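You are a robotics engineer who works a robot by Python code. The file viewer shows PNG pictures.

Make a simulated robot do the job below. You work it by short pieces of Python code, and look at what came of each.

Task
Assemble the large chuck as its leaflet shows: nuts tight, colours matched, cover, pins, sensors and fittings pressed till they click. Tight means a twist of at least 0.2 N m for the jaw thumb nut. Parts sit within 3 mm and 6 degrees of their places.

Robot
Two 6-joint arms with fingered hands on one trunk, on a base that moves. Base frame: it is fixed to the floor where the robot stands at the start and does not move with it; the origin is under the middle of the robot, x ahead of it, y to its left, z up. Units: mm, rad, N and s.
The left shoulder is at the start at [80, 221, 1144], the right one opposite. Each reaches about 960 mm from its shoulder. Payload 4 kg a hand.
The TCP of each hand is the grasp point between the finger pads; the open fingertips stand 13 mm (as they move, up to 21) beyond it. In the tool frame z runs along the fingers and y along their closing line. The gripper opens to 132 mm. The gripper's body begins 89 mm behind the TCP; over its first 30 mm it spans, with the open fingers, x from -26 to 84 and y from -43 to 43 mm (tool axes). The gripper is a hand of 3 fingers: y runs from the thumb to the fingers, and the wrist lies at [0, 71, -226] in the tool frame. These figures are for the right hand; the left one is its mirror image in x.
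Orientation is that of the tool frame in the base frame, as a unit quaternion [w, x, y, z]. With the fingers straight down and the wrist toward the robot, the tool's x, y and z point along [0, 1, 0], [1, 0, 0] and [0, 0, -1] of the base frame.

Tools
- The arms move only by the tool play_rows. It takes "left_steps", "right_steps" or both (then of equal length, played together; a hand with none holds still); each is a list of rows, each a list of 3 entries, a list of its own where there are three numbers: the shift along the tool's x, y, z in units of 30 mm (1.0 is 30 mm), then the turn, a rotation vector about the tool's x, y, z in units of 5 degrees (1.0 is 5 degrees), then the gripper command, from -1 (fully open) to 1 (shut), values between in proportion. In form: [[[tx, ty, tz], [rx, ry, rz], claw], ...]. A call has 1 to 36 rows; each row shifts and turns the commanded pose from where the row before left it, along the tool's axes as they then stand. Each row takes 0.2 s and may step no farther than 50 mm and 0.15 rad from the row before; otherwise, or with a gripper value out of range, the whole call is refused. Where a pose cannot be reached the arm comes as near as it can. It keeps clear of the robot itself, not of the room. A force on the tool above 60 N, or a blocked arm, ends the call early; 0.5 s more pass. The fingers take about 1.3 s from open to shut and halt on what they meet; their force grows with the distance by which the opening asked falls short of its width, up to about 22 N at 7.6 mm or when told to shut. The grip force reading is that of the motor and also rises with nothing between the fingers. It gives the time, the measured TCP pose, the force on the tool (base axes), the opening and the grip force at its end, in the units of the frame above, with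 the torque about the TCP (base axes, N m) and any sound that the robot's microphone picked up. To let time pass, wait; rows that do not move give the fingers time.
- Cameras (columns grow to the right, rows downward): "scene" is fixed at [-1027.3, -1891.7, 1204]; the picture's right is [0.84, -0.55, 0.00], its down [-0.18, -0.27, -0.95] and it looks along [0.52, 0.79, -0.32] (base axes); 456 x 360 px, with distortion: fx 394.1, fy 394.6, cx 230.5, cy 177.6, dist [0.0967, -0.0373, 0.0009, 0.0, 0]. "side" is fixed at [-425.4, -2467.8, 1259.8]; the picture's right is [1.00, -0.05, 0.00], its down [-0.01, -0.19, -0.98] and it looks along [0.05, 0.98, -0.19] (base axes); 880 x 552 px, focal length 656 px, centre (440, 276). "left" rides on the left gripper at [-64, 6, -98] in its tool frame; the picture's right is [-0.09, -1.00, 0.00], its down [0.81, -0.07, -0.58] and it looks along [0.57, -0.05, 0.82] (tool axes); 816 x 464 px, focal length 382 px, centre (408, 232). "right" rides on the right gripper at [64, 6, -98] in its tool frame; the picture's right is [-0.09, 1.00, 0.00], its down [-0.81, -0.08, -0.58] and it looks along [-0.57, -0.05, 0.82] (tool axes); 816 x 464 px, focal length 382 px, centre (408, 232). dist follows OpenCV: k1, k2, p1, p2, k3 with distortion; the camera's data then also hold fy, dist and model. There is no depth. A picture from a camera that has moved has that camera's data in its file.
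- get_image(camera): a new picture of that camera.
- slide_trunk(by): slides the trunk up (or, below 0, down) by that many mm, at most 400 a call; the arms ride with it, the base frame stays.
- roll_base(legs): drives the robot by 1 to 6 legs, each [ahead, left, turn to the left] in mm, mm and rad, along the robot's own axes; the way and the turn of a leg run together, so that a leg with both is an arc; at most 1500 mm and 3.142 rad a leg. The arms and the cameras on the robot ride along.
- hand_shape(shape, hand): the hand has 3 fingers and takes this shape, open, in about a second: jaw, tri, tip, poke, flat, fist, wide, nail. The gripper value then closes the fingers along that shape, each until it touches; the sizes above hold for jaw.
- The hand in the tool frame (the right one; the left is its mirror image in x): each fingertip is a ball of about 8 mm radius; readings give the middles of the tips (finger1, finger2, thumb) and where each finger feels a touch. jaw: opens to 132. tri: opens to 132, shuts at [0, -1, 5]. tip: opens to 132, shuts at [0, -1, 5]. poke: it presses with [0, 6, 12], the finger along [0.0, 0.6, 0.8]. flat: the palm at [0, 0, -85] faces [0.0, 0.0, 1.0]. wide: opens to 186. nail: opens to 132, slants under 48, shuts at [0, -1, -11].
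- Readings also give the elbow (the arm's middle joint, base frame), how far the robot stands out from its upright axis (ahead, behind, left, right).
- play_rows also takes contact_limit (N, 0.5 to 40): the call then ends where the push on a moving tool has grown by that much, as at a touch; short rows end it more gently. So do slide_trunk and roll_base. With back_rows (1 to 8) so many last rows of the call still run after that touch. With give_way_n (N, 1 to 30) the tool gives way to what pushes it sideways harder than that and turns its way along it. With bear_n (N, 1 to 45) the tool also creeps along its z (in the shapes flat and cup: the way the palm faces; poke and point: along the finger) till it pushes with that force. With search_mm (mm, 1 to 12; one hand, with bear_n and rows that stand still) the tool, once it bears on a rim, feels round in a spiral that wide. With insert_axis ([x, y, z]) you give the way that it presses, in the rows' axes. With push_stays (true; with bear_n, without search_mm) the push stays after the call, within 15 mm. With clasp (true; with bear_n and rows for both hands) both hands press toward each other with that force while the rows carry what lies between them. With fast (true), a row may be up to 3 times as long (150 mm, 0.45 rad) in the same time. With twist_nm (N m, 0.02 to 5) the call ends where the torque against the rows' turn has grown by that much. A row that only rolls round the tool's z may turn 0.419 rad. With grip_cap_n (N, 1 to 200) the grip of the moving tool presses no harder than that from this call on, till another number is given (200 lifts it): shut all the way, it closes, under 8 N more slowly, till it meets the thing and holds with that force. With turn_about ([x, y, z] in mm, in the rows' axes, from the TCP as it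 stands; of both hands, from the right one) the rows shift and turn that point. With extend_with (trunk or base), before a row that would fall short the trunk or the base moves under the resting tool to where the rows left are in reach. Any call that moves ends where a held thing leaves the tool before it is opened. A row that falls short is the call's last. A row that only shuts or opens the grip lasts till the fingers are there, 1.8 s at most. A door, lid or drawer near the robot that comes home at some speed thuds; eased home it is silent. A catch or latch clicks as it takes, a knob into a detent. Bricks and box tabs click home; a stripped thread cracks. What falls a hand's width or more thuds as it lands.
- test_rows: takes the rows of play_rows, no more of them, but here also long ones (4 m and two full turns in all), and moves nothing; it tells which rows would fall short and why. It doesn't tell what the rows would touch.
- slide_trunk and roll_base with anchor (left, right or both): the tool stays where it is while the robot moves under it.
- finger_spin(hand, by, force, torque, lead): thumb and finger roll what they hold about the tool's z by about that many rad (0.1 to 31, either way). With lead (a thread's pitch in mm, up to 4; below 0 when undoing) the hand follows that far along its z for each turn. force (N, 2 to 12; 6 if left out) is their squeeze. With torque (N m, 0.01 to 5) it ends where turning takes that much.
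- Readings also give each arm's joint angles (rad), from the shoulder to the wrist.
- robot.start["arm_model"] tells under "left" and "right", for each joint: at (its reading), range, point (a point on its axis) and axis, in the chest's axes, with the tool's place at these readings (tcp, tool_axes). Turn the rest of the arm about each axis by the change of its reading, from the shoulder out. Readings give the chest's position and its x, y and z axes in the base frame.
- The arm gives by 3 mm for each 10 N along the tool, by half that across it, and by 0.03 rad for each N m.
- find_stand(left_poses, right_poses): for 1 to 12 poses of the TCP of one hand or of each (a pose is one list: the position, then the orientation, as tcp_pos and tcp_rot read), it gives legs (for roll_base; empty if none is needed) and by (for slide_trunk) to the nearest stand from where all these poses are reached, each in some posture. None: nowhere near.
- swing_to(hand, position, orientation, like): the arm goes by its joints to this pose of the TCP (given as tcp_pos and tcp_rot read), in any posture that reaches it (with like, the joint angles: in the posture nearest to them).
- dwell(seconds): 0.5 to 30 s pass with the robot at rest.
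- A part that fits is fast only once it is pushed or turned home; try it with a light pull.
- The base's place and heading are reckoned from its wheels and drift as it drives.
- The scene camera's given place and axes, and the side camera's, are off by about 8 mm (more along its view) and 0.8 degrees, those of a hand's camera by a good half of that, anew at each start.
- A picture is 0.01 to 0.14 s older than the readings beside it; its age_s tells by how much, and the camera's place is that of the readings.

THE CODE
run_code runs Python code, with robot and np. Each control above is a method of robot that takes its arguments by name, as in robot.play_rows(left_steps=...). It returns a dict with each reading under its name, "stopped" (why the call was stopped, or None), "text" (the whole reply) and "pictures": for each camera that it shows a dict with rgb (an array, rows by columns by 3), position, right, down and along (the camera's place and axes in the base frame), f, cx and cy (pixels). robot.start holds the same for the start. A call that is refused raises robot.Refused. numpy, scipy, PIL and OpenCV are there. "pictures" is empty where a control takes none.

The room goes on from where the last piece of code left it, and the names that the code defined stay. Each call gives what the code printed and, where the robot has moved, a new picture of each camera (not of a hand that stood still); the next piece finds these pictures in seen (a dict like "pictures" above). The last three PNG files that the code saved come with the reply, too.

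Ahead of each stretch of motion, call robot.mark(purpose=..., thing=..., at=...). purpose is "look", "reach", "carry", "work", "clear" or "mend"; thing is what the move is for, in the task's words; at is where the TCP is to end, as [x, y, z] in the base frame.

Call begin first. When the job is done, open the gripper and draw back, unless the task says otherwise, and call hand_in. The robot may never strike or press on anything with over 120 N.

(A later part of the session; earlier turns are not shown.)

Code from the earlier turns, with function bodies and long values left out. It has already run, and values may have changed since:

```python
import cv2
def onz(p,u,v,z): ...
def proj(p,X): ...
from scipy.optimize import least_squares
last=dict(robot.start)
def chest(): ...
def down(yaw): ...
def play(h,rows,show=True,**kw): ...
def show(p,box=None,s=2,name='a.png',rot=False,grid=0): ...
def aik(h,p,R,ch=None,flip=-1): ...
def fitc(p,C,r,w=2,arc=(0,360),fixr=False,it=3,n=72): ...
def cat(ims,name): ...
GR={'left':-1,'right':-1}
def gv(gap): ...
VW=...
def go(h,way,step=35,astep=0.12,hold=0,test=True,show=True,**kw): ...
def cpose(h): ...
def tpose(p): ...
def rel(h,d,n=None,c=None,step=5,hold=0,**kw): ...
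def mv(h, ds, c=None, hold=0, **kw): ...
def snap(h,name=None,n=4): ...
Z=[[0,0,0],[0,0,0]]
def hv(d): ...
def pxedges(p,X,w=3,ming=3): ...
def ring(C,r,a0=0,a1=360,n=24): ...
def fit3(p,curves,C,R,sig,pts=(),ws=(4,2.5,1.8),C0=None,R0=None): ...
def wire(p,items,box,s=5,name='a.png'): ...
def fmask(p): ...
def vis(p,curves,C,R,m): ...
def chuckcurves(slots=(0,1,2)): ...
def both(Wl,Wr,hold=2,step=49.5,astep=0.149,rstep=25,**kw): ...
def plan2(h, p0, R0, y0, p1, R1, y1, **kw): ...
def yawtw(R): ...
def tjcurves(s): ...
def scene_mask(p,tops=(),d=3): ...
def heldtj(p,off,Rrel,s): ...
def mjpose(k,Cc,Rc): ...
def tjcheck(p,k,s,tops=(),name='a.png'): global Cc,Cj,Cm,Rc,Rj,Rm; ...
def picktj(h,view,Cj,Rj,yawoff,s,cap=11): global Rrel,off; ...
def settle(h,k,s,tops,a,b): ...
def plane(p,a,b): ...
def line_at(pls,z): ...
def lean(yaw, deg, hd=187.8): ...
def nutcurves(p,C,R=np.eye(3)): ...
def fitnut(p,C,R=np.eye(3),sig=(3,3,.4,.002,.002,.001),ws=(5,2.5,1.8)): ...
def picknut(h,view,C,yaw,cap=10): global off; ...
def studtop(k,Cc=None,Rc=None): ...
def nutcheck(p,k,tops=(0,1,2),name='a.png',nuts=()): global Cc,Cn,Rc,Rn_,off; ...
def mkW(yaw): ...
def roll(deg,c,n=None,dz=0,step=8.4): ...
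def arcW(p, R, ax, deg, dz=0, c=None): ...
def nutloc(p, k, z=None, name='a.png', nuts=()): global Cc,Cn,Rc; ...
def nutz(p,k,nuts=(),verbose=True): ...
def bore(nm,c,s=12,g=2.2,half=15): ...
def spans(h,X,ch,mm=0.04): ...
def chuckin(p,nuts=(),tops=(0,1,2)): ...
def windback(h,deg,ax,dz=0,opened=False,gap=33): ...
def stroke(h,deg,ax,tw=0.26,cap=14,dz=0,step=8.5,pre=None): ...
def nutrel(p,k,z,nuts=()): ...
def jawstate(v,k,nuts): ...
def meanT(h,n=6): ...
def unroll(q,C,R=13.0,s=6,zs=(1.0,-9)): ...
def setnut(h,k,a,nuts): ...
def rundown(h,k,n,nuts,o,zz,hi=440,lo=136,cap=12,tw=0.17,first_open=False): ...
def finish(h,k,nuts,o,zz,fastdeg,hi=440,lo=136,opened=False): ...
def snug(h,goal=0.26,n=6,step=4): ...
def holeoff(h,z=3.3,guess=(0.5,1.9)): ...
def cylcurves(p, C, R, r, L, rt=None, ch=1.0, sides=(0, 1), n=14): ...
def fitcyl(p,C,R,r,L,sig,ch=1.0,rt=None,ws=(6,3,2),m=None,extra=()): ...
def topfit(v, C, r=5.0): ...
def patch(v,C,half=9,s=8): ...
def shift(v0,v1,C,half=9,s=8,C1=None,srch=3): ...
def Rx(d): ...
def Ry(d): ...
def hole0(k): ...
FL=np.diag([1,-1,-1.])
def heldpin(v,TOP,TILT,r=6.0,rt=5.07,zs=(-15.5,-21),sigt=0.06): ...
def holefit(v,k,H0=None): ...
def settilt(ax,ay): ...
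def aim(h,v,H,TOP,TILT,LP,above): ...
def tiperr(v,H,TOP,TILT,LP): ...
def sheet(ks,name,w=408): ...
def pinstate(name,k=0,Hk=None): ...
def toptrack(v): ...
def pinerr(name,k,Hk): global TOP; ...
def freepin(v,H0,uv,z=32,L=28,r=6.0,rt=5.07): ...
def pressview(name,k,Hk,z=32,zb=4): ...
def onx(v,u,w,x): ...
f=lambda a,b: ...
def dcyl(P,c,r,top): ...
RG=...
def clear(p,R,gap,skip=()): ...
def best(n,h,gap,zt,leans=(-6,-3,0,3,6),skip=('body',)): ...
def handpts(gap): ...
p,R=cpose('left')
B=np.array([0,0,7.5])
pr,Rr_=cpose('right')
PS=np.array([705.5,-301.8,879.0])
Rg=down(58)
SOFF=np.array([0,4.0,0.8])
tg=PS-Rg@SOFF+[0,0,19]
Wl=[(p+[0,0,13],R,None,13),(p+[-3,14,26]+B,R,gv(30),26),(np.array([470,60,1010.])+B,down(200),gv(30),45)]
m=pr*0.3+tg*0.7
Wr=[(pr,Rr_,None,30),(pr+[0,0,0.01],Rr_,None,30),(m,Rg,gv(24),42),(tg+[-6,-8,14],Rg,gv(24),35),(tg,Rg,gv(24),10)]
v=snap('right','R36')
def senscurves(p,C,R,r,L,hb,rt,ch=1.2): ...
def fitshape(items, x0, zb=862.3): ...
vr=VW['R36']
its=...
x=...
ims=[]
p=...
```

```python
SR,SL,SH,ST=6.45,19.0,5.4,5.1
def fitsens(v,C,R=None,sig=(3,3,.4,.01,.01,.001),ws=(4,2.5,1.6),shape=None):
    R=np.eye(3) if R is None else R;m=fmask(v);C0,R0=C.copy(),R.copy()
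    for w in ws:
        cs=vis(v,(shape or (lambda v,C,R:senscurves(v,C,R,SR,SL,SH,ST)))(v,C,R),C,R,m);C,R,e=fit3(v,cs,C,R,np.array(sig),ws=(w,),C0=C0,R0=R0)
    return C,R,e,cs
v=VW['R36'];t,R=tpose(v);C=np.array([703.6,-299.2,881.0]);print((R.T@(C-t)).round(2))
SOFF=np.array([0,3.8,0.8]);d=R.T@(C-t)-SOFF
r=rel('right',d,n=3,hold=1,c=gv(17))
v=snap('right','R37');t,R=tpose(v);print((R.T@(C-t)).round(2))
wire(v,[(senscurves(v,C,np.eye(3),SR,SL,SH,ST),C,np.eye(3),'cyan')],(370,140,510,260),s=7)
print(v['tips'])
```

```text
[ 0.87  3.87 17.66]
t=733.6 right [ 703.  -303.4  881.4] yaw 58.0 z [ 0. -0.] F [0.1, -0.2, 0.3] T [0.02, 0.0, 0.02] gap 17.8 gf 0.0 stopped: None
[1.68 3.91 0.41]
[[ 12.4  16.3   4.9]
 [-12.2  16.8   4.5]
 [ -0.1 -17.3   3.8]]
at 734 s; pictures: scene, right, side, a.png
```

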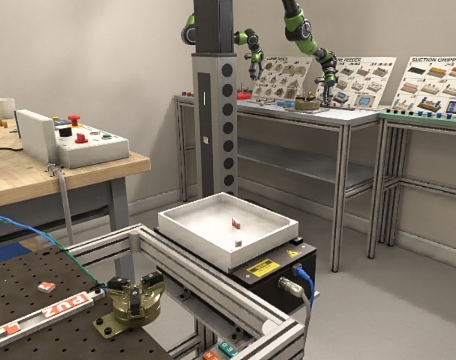

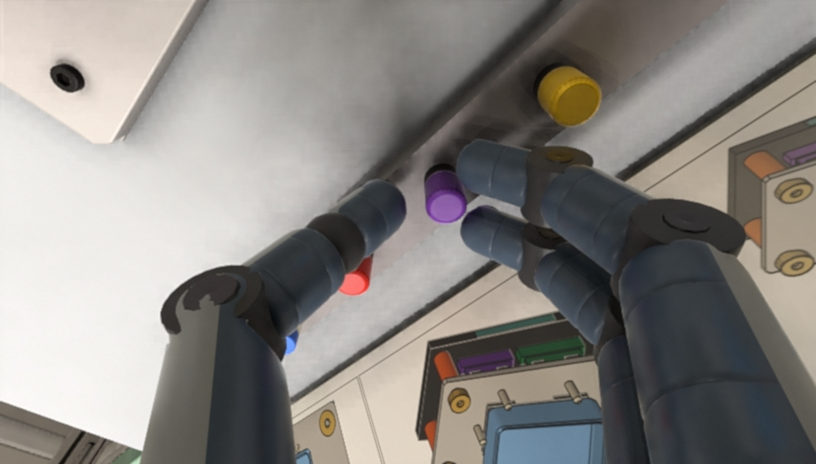

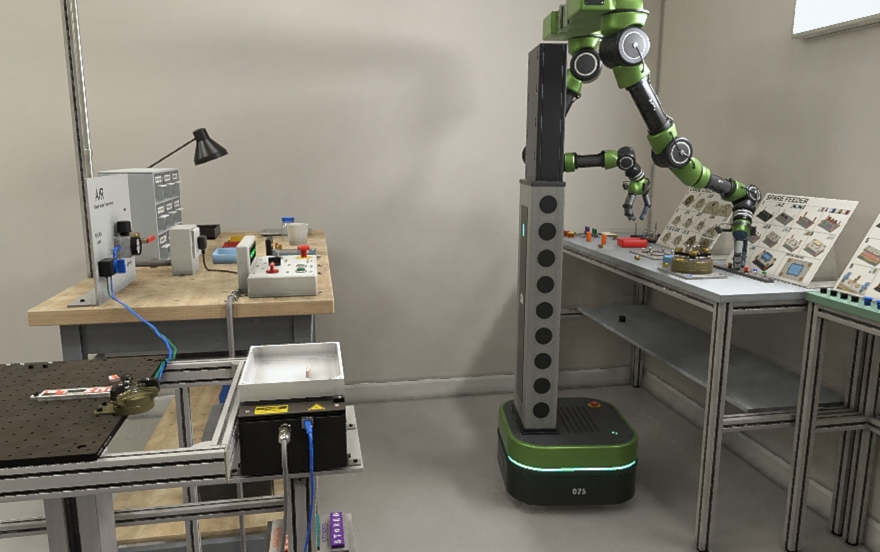

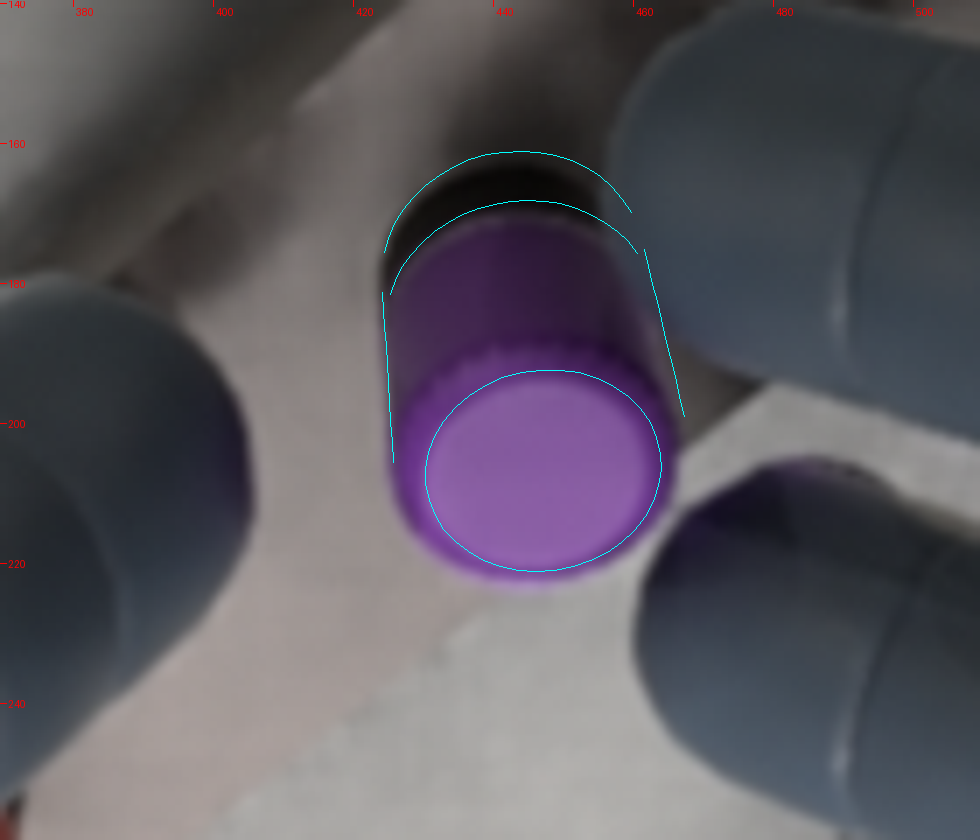

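```python
C,Rp,e,cs=fitsens(v,C);tt=R.T@(C-t);print(tt.round(2),e)
d=tt-SOFF;d[2]=0
r=play('right',[[(d/30).tolist(),[0,0,0],gv(12)],Z+[gv(0.7)]],grip_cap_n=3.5);GR['right']=gv(0.7)
v=snap('right','R38');t,R=tpose(v);print(v['tips'])
C,Rp,e,cs=fitsens(v,C,sig=(3,3,.4,.04,.04,.001));print((R.T@(C-t)).round(2),np.degrees((R.T@Rp@[0,0,-1])[:2]).round(1),e)
wire(v,[(cs,C,Rp,'cyan')],(370,140,510,260),s=7)
```

```text
[1.12 3.67 0.38] 0.26
t=735.0 right [ 701.4 -302.3  883.1] yaw 58.1 z [0.001 0.001] F [-0.2, -0.4, -1.0] T [0.0, 0.01, 0.03] gap 4.8 gf 2.6 stopped: None
   | right_touch: [[5.2, 6.6, 4.4], [-5.6, 6.4, 5.5], [-0.3, -3.9, 3.3]]
[[ 13.    9.2   5. ]
 [-11.9  10.7   5.7]
 [  0.5  -9.7   3.7]]
[-0.66  2.31  2.03] [-2.3  1.6] 0.37
at 735 s; pictures: scene, right, side, a.png
```

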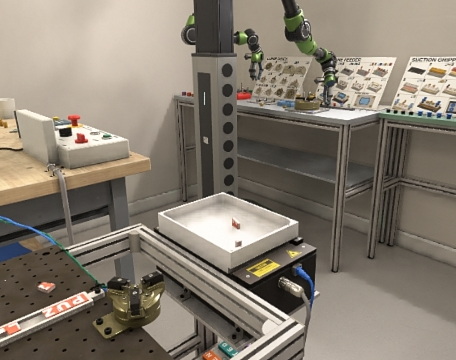

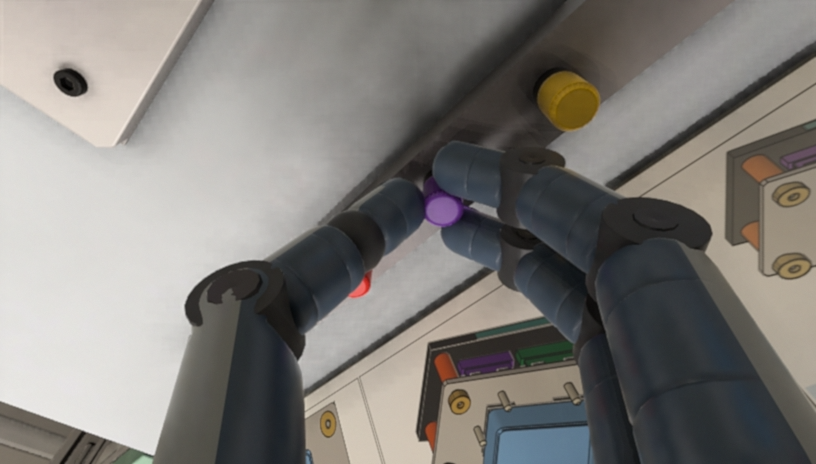

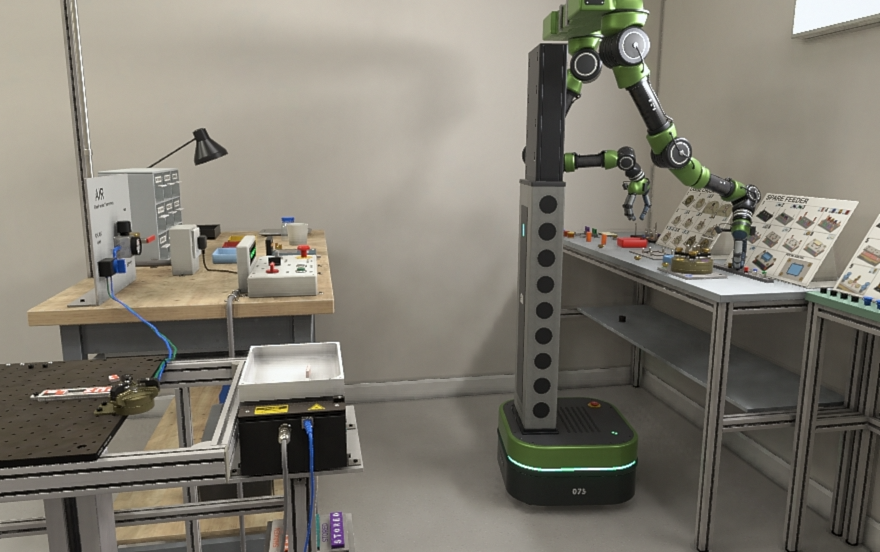

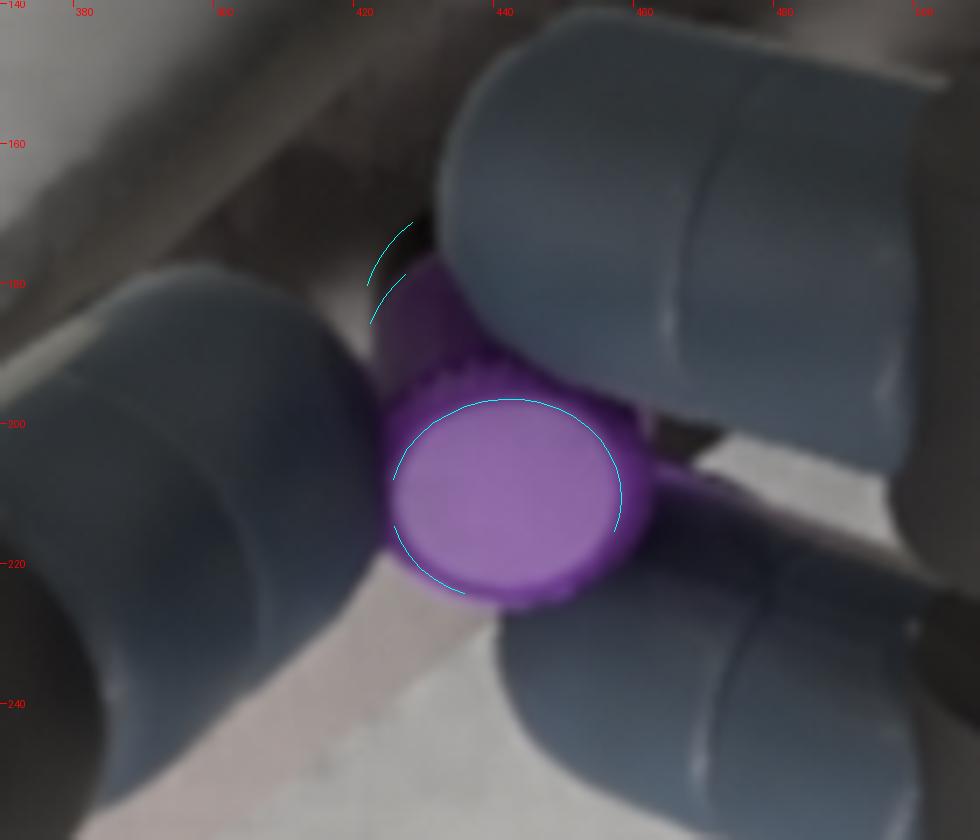

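```python
ch=chest();print(ch[0],last['right_joint angles'],aik('right',*cpose('right'),ch))
TOP=np.array([-0.3,2.6,2.0])
for y in (56,58,60,62,64,68,72):
    out=[]
    for zt in (19+4.5,19+10,19+20,19+32):
        R=down(y);p=RG['purple']+[0,0,zt]-R@TOP;out.append((round(aik('right',p,R,ch)[1],3),float(clear(p,R,5,('body',))[0])))
    print(y,out)
```

```text
[ 166.7 -137.1 1580.8] [-0.23, 0.449, 0.0, 0.78, -0.478, -1.742, -0.74] (array([-0.23 ,  0.454,  0.   ,  0.771, -0.478, -1.739, -0.74 ]), 0.26857172011867836)
56 [(-0.009, 3.0), (-0.023, 3.5), (-0.048, 5.0), (-0.079, 10.0)]
58 [(0.006, 2.0), (-0.008, 2.6), (-0.033, 4.4), (-0.063, 9.8)]
60 [(0.022, 1.1), (0.008, 1.8), (-0.017, 3.8), (-0.047, 9.6)]
62 [(0.037, 0.2), (0.023, 1.1), (-0.001, 3.3), (-0.031, 9.4)]
64 [(0.053, -0.7), (0.04, 0.4), (0.015, 2.9), (-0.014, 9.3)]
68 [(0.087, -2.1), (0.073, -0.7), (0.049, 2.2), (0.02, 9.2)]
72 [(0.122, -3.3), (0.108, -1.6), (0.084, 1.8), (0.056, 9.1)]
at 735 s; pictures: none, as the robot has not moved
```

```python
PK={'yellow':np.array([697.3,-254.7,881.]),'red':np.array([709.8,-343.7,881.]),'bluef':np.array([716,-388.3,884.]),'greenf':np.array([722.2,-433,884.])}
def mg(X,y,c2):
    q,m=aik('right',X-down(y)@[0,3.5,1],down(y),c2);return (round(m,2),round(float(q[3]),2)) if q is not None else None
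for dx,dy in ((0,0),(-30,0),(-50,0),(-70,0),(0,60),(-40,40)):
    c2=(ch[0]+[dx,dy,0],ch[1])
    print((dx,dy),'purple',mg(RG['purple']+[0,0,24],54,c2),mg(RG['purple']+[0,0,52],54,c2),mg(RG['purple']+[0,0,52],60,c2),'yel',mg(PK['yellow'],105,c2),mg(RG['yellow']+[0,0,52],87,c2),'red',mg(PK['red'],160,c2),mg(RG['red']+[0,0,24],173,c2),'blue',mg(PK['bluef'],150,c2),mg(RG['blue']+[0,0,24],160,c2),'green',mg(PK['greenf'],140,c2),mg(RG['green']+[0,0,24],198,c2),mg(RG['green']+[0,0,60],65,c2))
```

```text
(0, 0) purple (-0.02, 1.54) (-0.09, 1.63) (-0.05, 1.65) yel (0.57, 1.01) (0.11, 1.86) red (0.51, 1.27) (0.54, 1.8) blue (0.62, 1.25) (0.36, 1.8) green (0.74, 1.2) (0.25, 1.78) (-0.11, 1.66)
(-30, 0) purple (-0.0, 1.45) (-0.08, 1.54) (-0.03, 1.56) yel (0.63, 0.85) (0.13, 1.8) red (0.51, 1.16) (0.49, 1.74) blue (0.64, 1.13) (0.36, 1.75) green (0.76, 1.07) (0.14, 1.74) (-0.09, 1.6)
(-50, 0) purple (0.01, 1.38) (-0.06, 1.48) (-0.02, 1.5) yel (0.67, 0.71) (0.14, 1.76) red (0.52, 1.07) (0.46, 1.69) blue (0.65, 1.04) (0.35, 1.71) green (0.79, 0.97) (0.07, 1.71) (-0.07, 1.55)
(-70, 0) purple (0.03, 1.31) (-0.05, 1.41) (-0.0, 1.43) yel (0.49, 0.52) (0.15, 1.71) red (0.54, 0.97) (0.44, 1.65) blue (0.68, 0.94) (0.35, 1.67) green (0.82, 0.85) (0.02, 1.67) (-0.06, 1.5)
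(0, 60) purple (0.06, 1.56) (-0.01, 1.65) (0.04, 1.67) yel (0.63, 1.09) (0.25, 1.91) red (0.31, 1.28) (0.28, 1.83) blue (0.44, 1.24) (-0.11, 1.78) green (0.58, 1.16) (-0.06, 1.82) (-0.03, 1.74)
(-40, 40) purple (0.05, 1.44) (-0.02, 1.53) (0.03, 1.55) yel (0.67, 0.87) (0.21, 1.81) red (0.39, 1.12) (0.32, 1.74) blue (0.53, 1.08) (0.1, 1.72) green (0.68, 1.0) (-0.13, 1.75) (-0.04, 1.63)
at 735 s; pictures: none, as the robot has not moved
```

```python
LS=27.0
def hl(y,ax,ay=0): return down(y)@Rx(-ax)@Ry(ay)   # tool z leans toward +y by ax
print(hl(60,4)[:,2],hv(60))
for y,zt in ((59,23.5),(60,30),(65,41),(70,53)):
    R=hl(y,3.5);p=RG['purple']+[0,0,zt]-R@TOP;print(y,zt,round(aik('right',p,R,ch)[1],3),clear(p,R,5,('body',)),clear(p,R,11,('body',)))
p,R=cpose('right');Rg=hl(65,3.5);tg=RG['purple']+[0,0,14]-Rg@(TOP+[0,0,LS])
robot.mark(purpose='carry',thing='purple sensor to the purple ring',at=(tg-[0,0,17]).round(1).tolist())
a=p*0.8+tg*0.2;a[2]=935;b=p*0.5+tg*0.5;b[2]=957;c=p*0.08+tg*0.92;c[2]=957
r=go('right',[(p+[0,0,12],R,None,6),(p+[0,0,26],R,None,14),(a,hl(62,1),None,28),(b,hl(68,3.5),None,28),(c,hl(70,3.5),None,26),(tg,Rg,None,10)],hold=1)
v=snap('right','R39');t,R=tpose(v);print(v['tips'])
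C,Rp,e,cs=fitsens(v,t+R@TOP,R@FL,sig=(3,3,.4,.06,.06,.001));print((R.T@(C-t)).round(2),np.degrees((R.T@Rp@[0,0,-1])[:2]).round(1),e)
wire(v,[(cs,C,Rp,'cyan'),([ring([0,0,0],11.95,n=48)],RG['purple'],np.eye(3),'magenta')],(370,110,510,250),s=7)
```

```text
[ 0.035  0.06  -0.998] [0.5   0.866 0.   ]
59 23.5 0.053 (np.float64(2.1), 'pin0') (np.float64(1.6), 'pin0')
60 30 0.044 (np.float64(2.7), 'pin0') (np.float64(1.8), 'pin0')
65 41 0.056 (np.float64(4.6), 'pin0') (np.float64(3.0), 'pin0')
70 53 0.068 (np.float64(11.1), 'pin2') (np.float64(9.3), 'pin0')
t=738.0 right [ 568.9 -342.4  945.6] yaw 65.0 z [0.025 0.053] F [0.1, 0.1, 0.2] T [0.01, -0.01, -0.02] gap 2.9 gf 3.7 stopped: None
   | right_touch: [[5.0, 6.4, 5.1], [-5.3, 7.1, 4.8], [0.5, -3.0, 3.2]]
[[ 13.    9.2   5. ]
 [-11.7   9.9   4.5]
 [  0.5  -9.7   3.7]]
[-0.5   2.34  1.97] [-1.6  1.2] 0.31
at 738 s; pictures: scene, right, side, a.png
```

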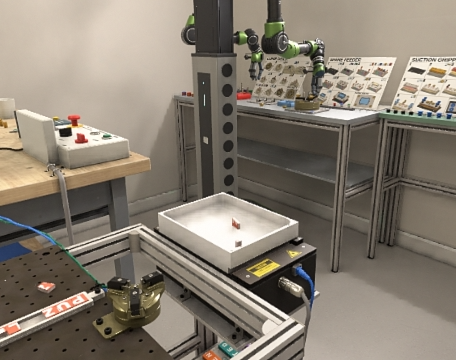

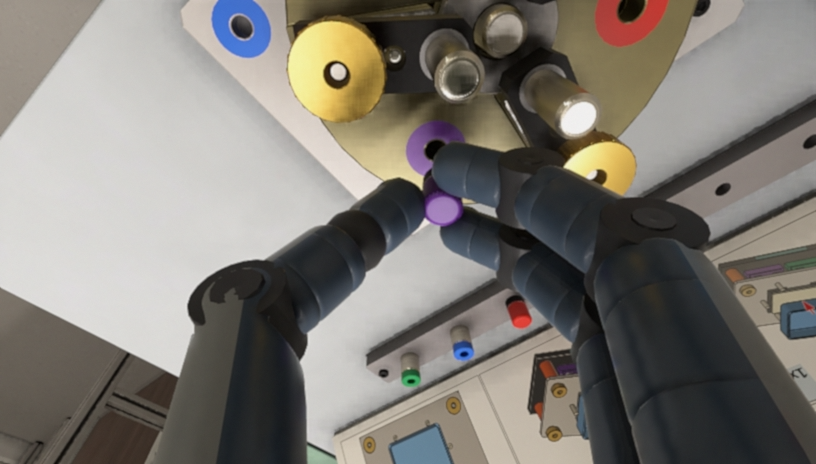

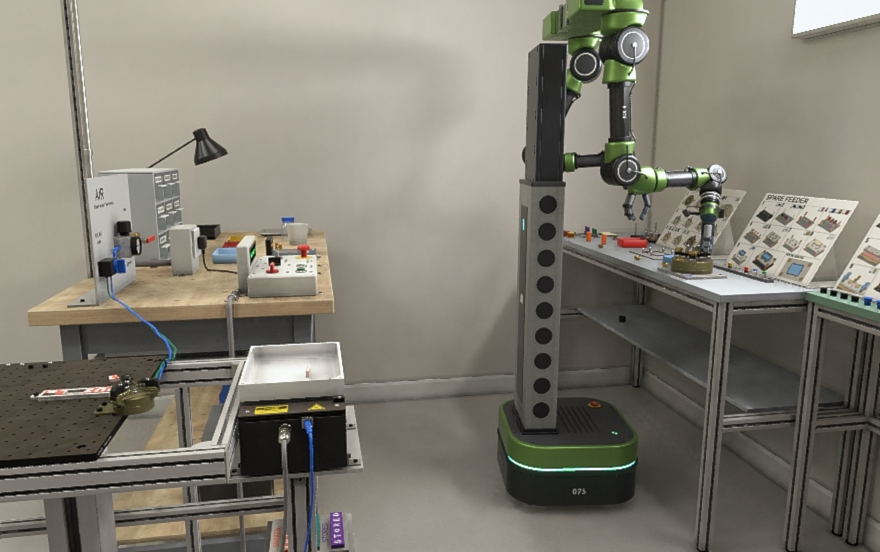

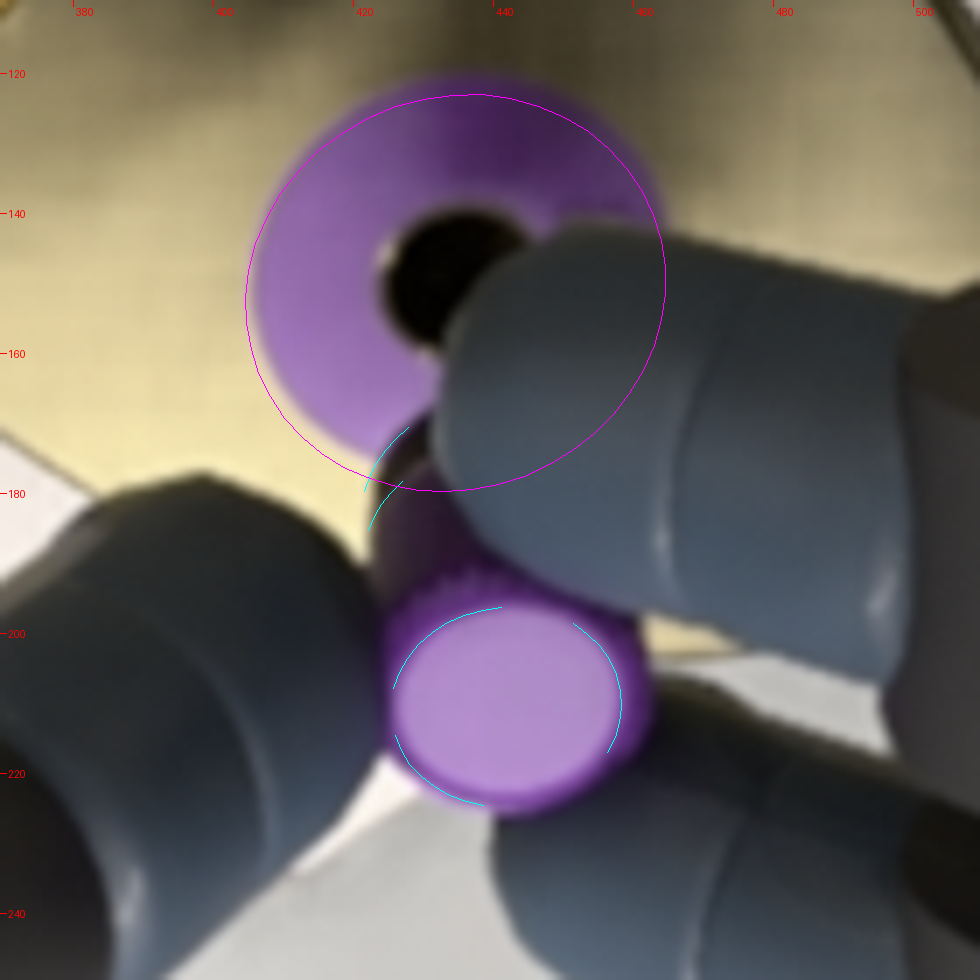

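```python
def ringfit(v,H0,rr=(11.95,4.45),sz=0.3):
    cs=vis(v,[ring([0,0,0],r,n=60) for r in rr],H0,np.eye(3),fmask(v)|HM(v))
    H,_,e=fit3(v,cs,H0,np.eye(3),np.array([4,4,sz,.001,.001,.001]),ws=(6,3,1.8));return H,e,cs
def HM(v):
    # mask of the fingers and the held part, from the model
    t,R=tpose(v);m=np.zeros((464,816),np.uint8);P,Rr=handpts(max(0,last[v['h']+'_finger_gap']))
    for X,r in list(zip(P,Rr))+[(TOP+[0,0,z],7.0) for z in (1,5,10,15,19)]:
        W=t+R@X;dz=(W-v['position'])@v['along']
        if dz>20: cv2.circle(m,tuple(int(a) for a in proj(v,W)),int((r+1.2)*382/dz),1,-1)
    return m
for n in ('R37','R38','R39'):
    v=VW[n];t,R=tpose(v);X=t+R@(np.array([1.12,3.67,0.38]) if n=='R37' else np.array([-0.3,2.5,2.0]))
    f=fitc(v,X,4.8,w=1.2) ;print(n,(R.T@(f['C']-t)).round(2),round(f['r'],2))
v=VW['R39'];H,e,cs=ringfit(v,RG['purple']);print(H.round(2),e)
ims=[]
for n,T in (('R37',(1.12,3.67,0.38)),('R39',(-0.1,2.5,2.0))):
    v=VW[n];t,R=tpose(v);C=t+R@T;Rq=R@FL
    ims.append(wire(v,[(senscurves(v,C,Rq,SR,SL,SH,4.8),C,Rq,'cyan')]+([(cs,H,np.eye(3),'red')] if n=='R39' else []),(410,135,470,235),s=10,name=None))
cat(ims,'a.png')
```

```text
R37 [1.08 3.77 0.38] 5.17
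R38 [-0.39  2.36  2.  ] 5.04
R39 [-0.54  2.32  1.99] 5.25
[ 569.4 -336.8  902.3] 0.1
at 738 s; pictures: a.png
```

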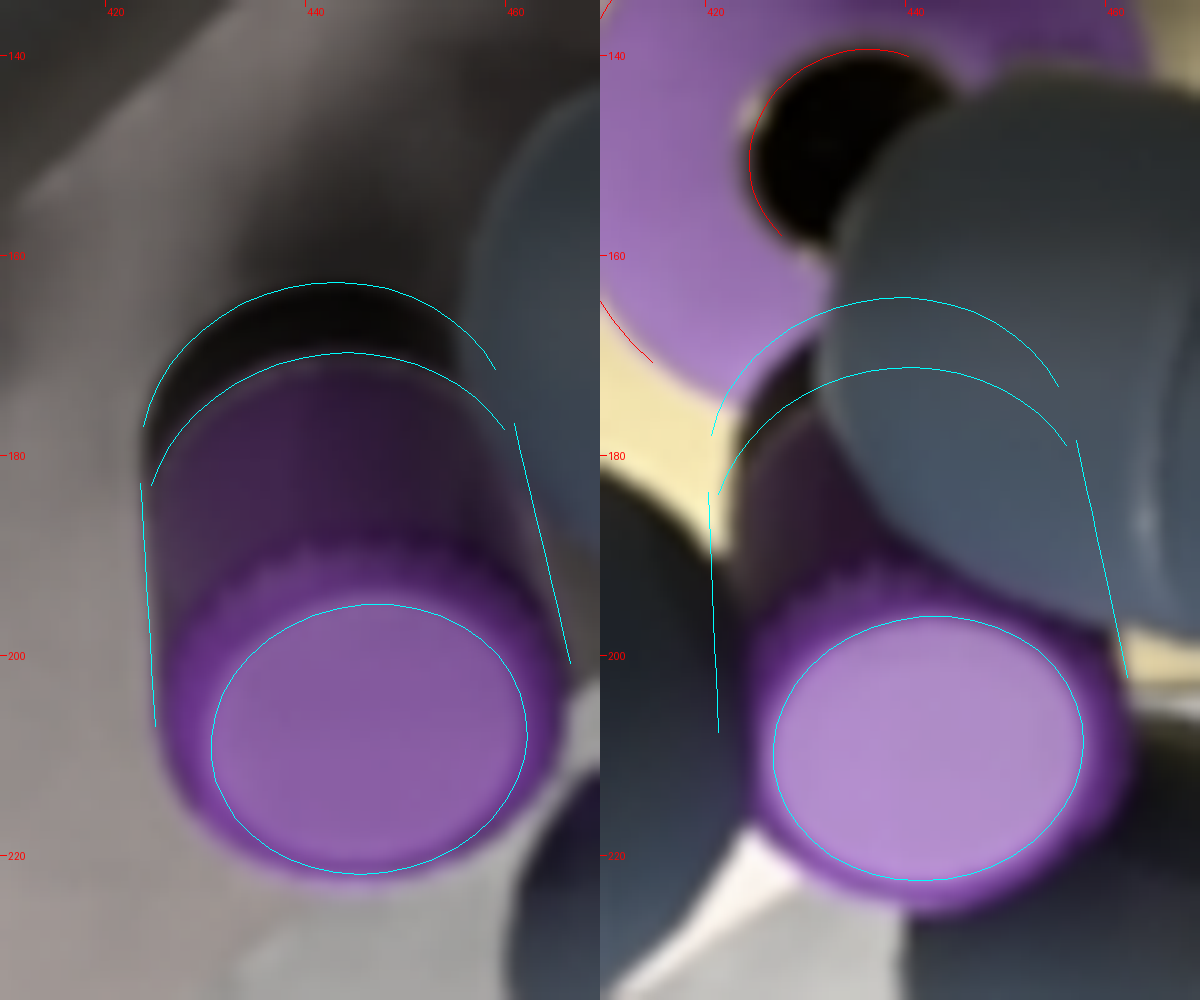

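```python
v=VW['R39'];TOP=np.array([-0.2,2.5,2.0]);TILT=settilt(-1,2.2);HP=H.copy()
def aim2(h,v,H,Rn,above):
    t,R=tpose(v);p,Rc_=cpose(h);Rv=Rn@Rc_.T@R
    return H+[0,0,above]-Rv@(TOP+TILT@[0,0,LS])+(p-t)
Rg=hl(61,1.8,0.8);tg=aim2('right',v,HP,Rg,3.0);print(aik('right',tg,Rg,chest())[1],clear(tg,Rg,4,('body',)),clear(tg-[0,0,6.5],Rg,4,('body',)))
r=go('right',[(tg,Rg,None,5)],hold=1)
def senserr(name,H0,rr=(11.95,4.45)):
    v=snap('right',name);t,R=tpose(v);H,e,cs=ringfit(v,H0,rr);C=t+R@TOP;Rq=R@TILT@FL
    print('H',H.round(2),e);er=tiperr(v,H,TOP,TILT,LS)
    wire(v,[(senscurves(v,C,Rq,SR,SL,SH,4.8),C,Rq,'cyan'),(cs,H,np.eye(3),'red')],(390,115,490,235),s=8);return v,H,er
v,H,er=senserr('R40',HP)
```

```text
0.023646308420345763 (np.float64(2.2), 'pin0') (np.float64(0.9), 'pin0')
t=739.2 right [ 566.7 -340.6  934.3] yaw 60.8 z [0.003 0.033] F [0.6, -0.6, 1.1] T [0.02, 0.0, 0.0] gap 2.9 gf 2.9 stopped: None
   | right_touch: [[5.3, 5.2, 5.0], [-5.5, 6.7, 5.4], [-0.3, -3.5, 3.6]]
H [ 569.07 -337.21  902.3 ] 0.11
tip->hole [-0.05 -0.33 -3.09] lean [2.1 3.3]
at 739 s; pictures: scene, right, side, a.png
```

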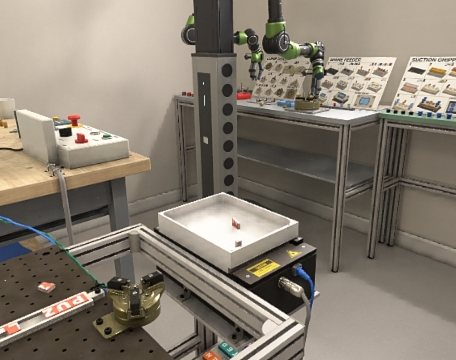

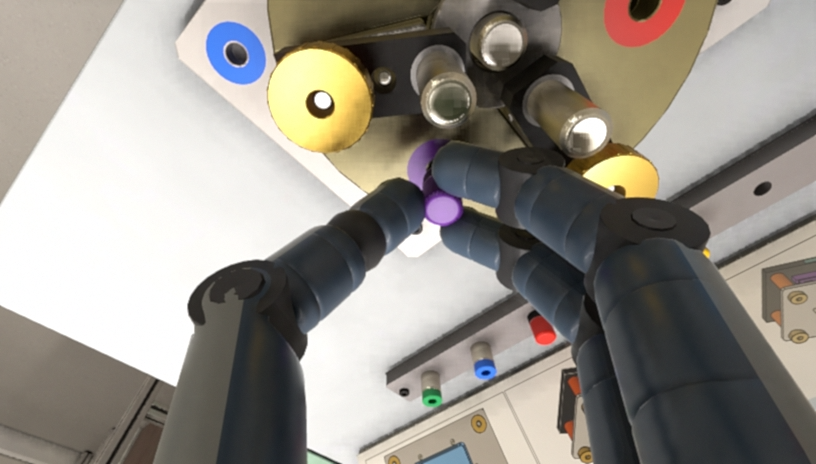

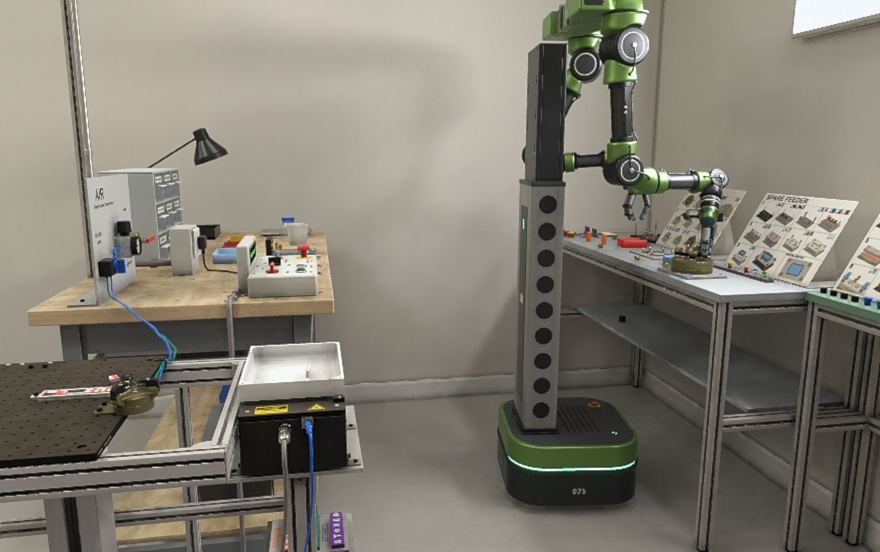

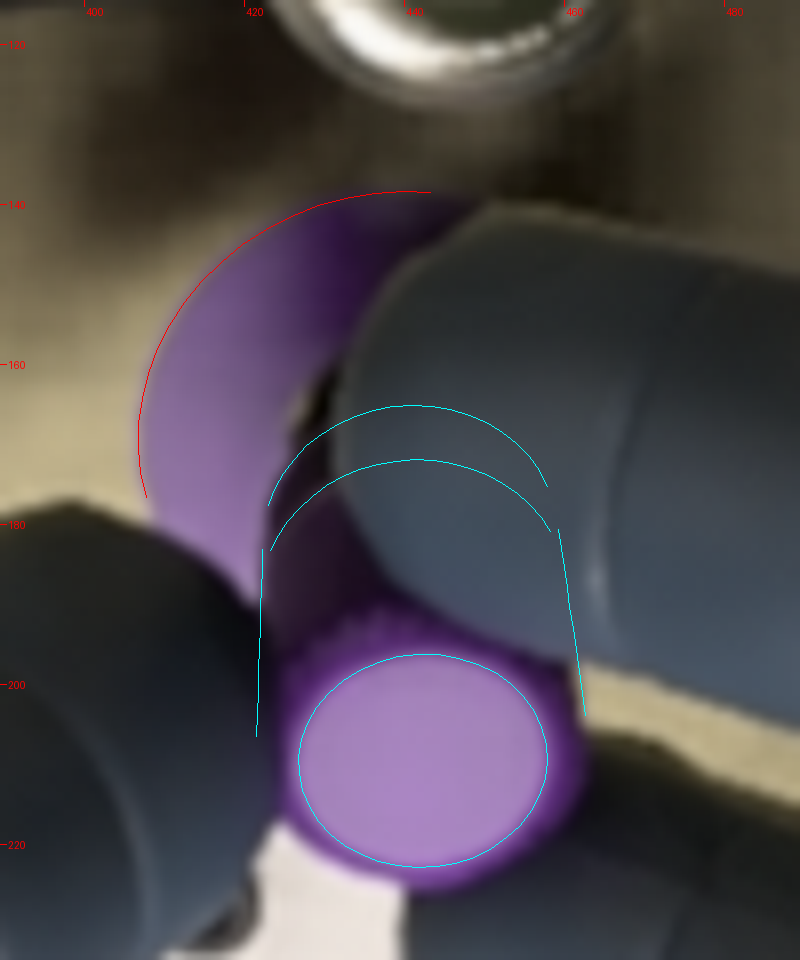

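```python
r=mv('right',[([0,-0.3,-1.5],1.6),([0,0,-6],1.5)],hold=2,contact_limit=3.5)
v,H,er=senserr('R41',HP);t,R=tpose(v);print((t+R@TOP-H).round(2),last['right_mean force'])
```

```text
t=740.8 right [ 567.4 -340.8  927.4] yaw 60.8 z [0.003 0.035] F [0.4, -0.7, -0.7] T [0.0, 0.0, -0.04] gap 2.9 gf 3.7 stopped: None
   | right_touch: [[5.1, 6.1, 5.1], [-6.5, 6.6, 5.0], [-0.7, -2.8, 4.6]]
H [ 569.95 -336.35  902.3 ] 0.39
tip->hole [0.1  0.71 3.73] lean [2.1 3.5]
[-1.11 -2.34 23.2 ] [0.08, 0.29, 0.34]
at 741 s; pictures: scene, right, side, a.png
```

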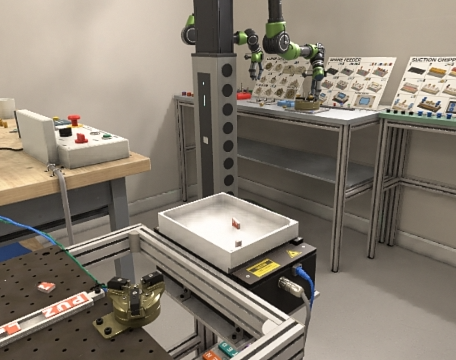

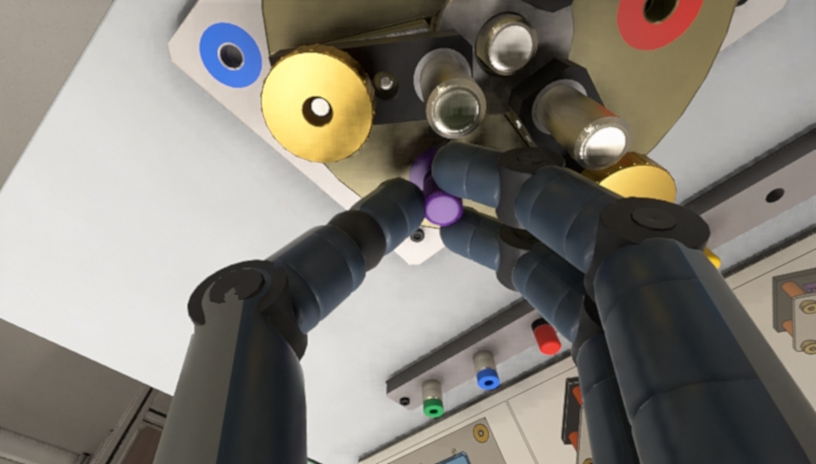

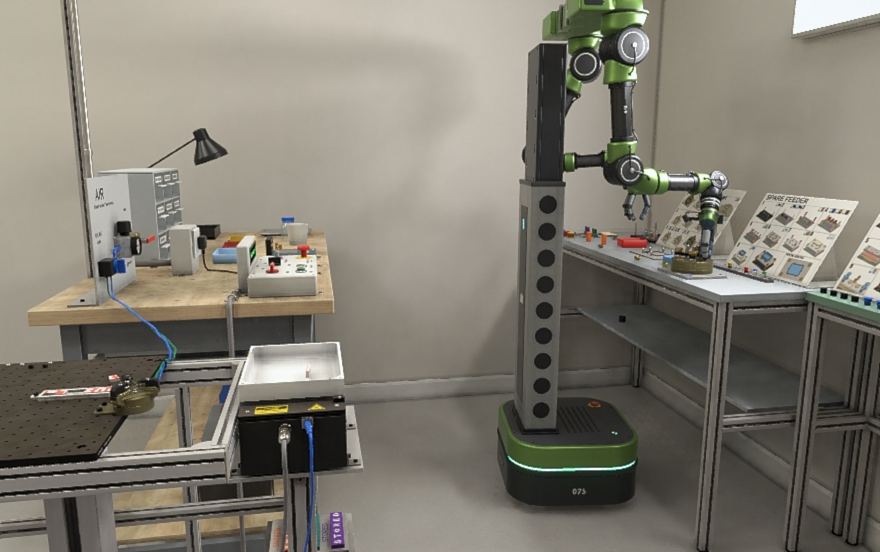

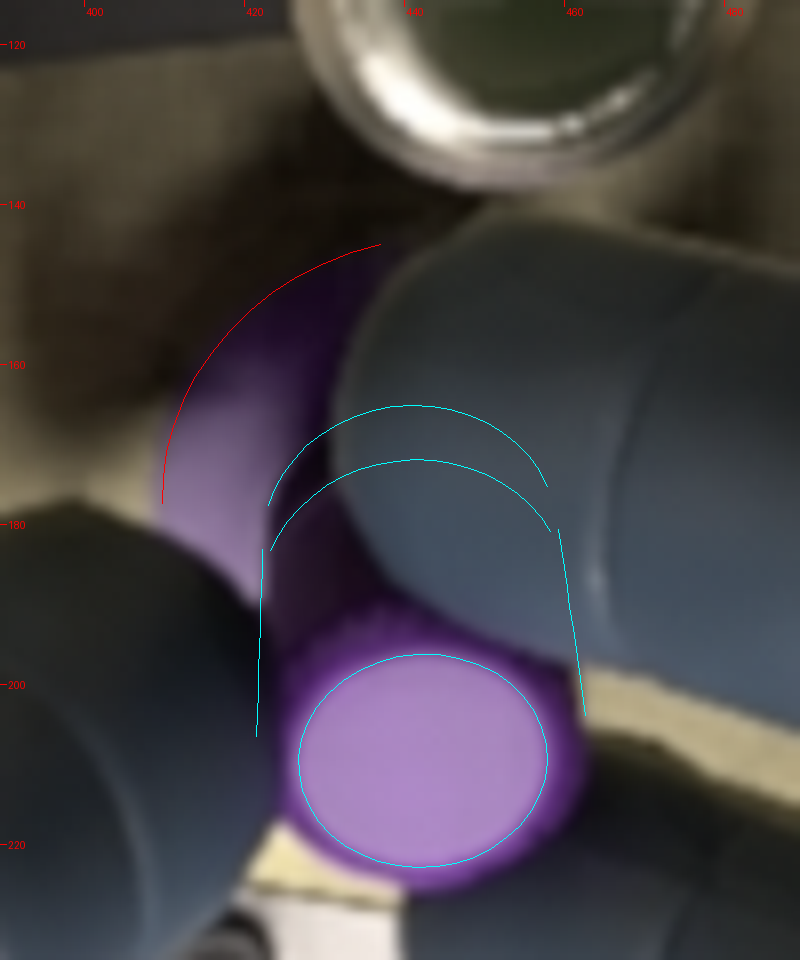

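```python
g=GR['right'];p,R=cpose('right')
rows=[[(R.T@[0.15,0.2,-1.0]/30).tolist(),[0,0,0.7/5],g]]*3+[Z+[g]]*2
r=play('right',rows,contact_limit=3)
v,H,er=senserr('R42',HP);t,R=tpose(v);print((t+R@TOP-H).round(2),last['right_mean force'])
```

```text
t=742.0 right [ 565.9 -339.7  923.7] yaw 58.8 z [0.003 0.035] F [0.2, 0.0, 0.9] T [0.01, 0.01, 0.03] gap 2.9 gf 3.4 stopped: None
   | right_touch: [[5.4, 5.9, 5.0], [-5.8, 7.0, 6.5], [0.3, -2.4, 5.1]]
H [ 568.43 -333.16  902.3 ] 0.57
tip->hole [0.05 2.89 7.41] lean [2.2 3.4]
[-1.08 -4.47 19.53] [0.6, 0.22, 0.58]
at 742 s; pictures: scene, side, a.png
```

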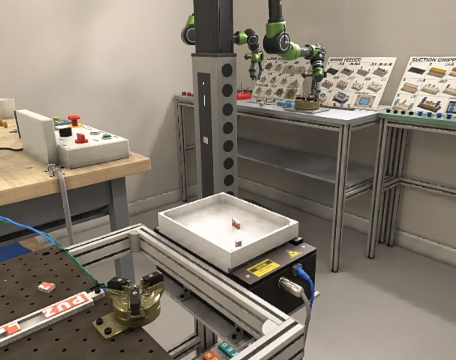

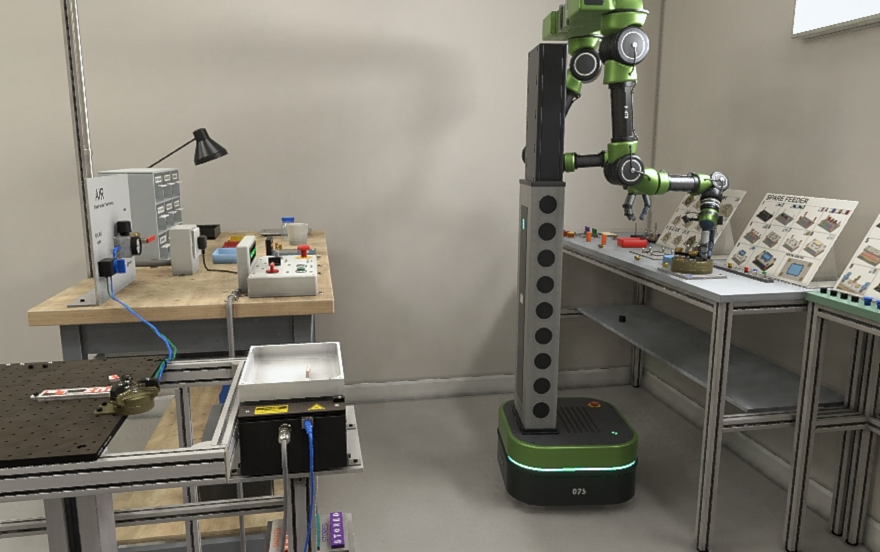

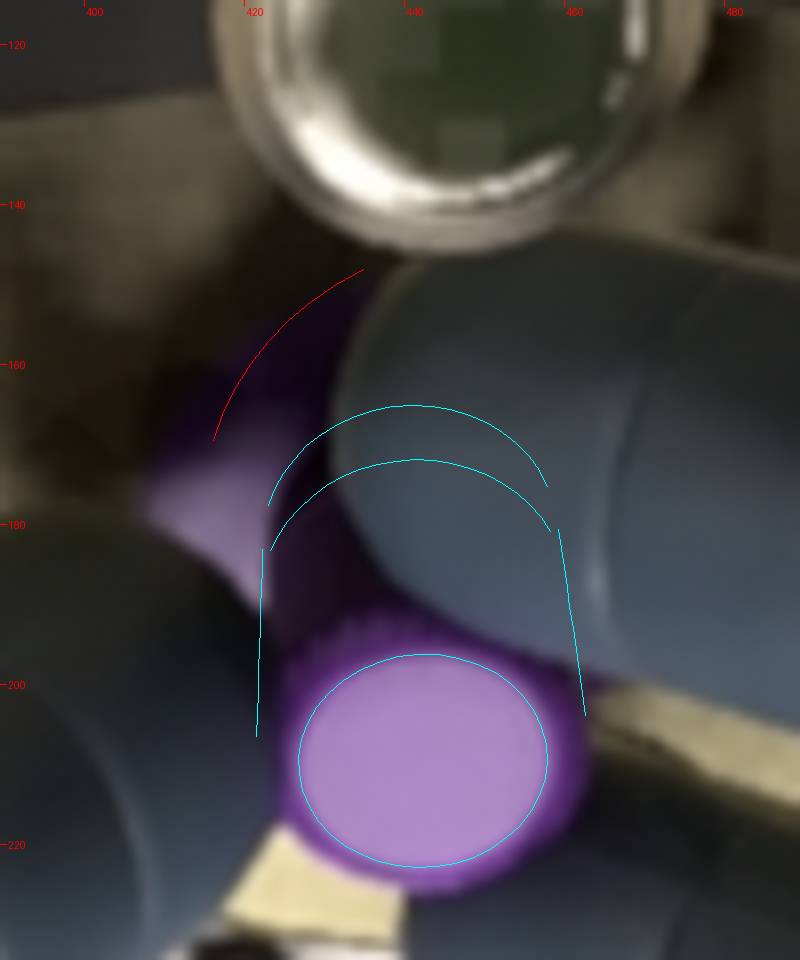

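```python
p,R=cpose('right');z3=[0,0,0]
robot.mark(purpose='clear',thing='purple sensor',at=(p+[0,0,16]).round(1).tolist())
rows=[[z3,z3,gv(9)],[[0,0,-3/30],z3,gv(10)],[[0,0.5/30,-6.5/30],[0,0,-1/5],gv(12)],[[0,1/30,-6.5/30],[0,0,-2/5],gv(12)],Z+[gv(12)]]
r=play('right',rows);GR['right']=gv(12)
v=snap('right','R43');t,R=tpose(v);H,e,cs=ringfit(v,HP,(11.95,));print(H.round(2),e)
C,Rp,e,cs2=fitsens(v,H+[0,0,20],sig=(1,1,3,.04,.04,.001));print((C-H).round(2),np.degrees(Rp[:2,2]).round(1),e,(R.T@(C-t)).round(2))
wire(v,[(cs2,C,Rp,'cyan'),(cs,H,np.eye(3),'red')],(390,115,490,225),s=8)
```

```text
t=743.8 right [ 567.5 -339.3  939.4] yaw 61.7 z [-0.001  0.034] F [0.1, 0.3, 1.4] T [0.03, -0.01, 0.03] gap 11.5 gf 0.0 stopped: None
[ 569.21 -336.72  902.29] 0.2
[-0.48  0.41 21.4 ] [ 0.4 -0. ] 0.25 [ 0.09  2.79 15.82]
at 744 s; pictures: scene, right, side, a.png
```

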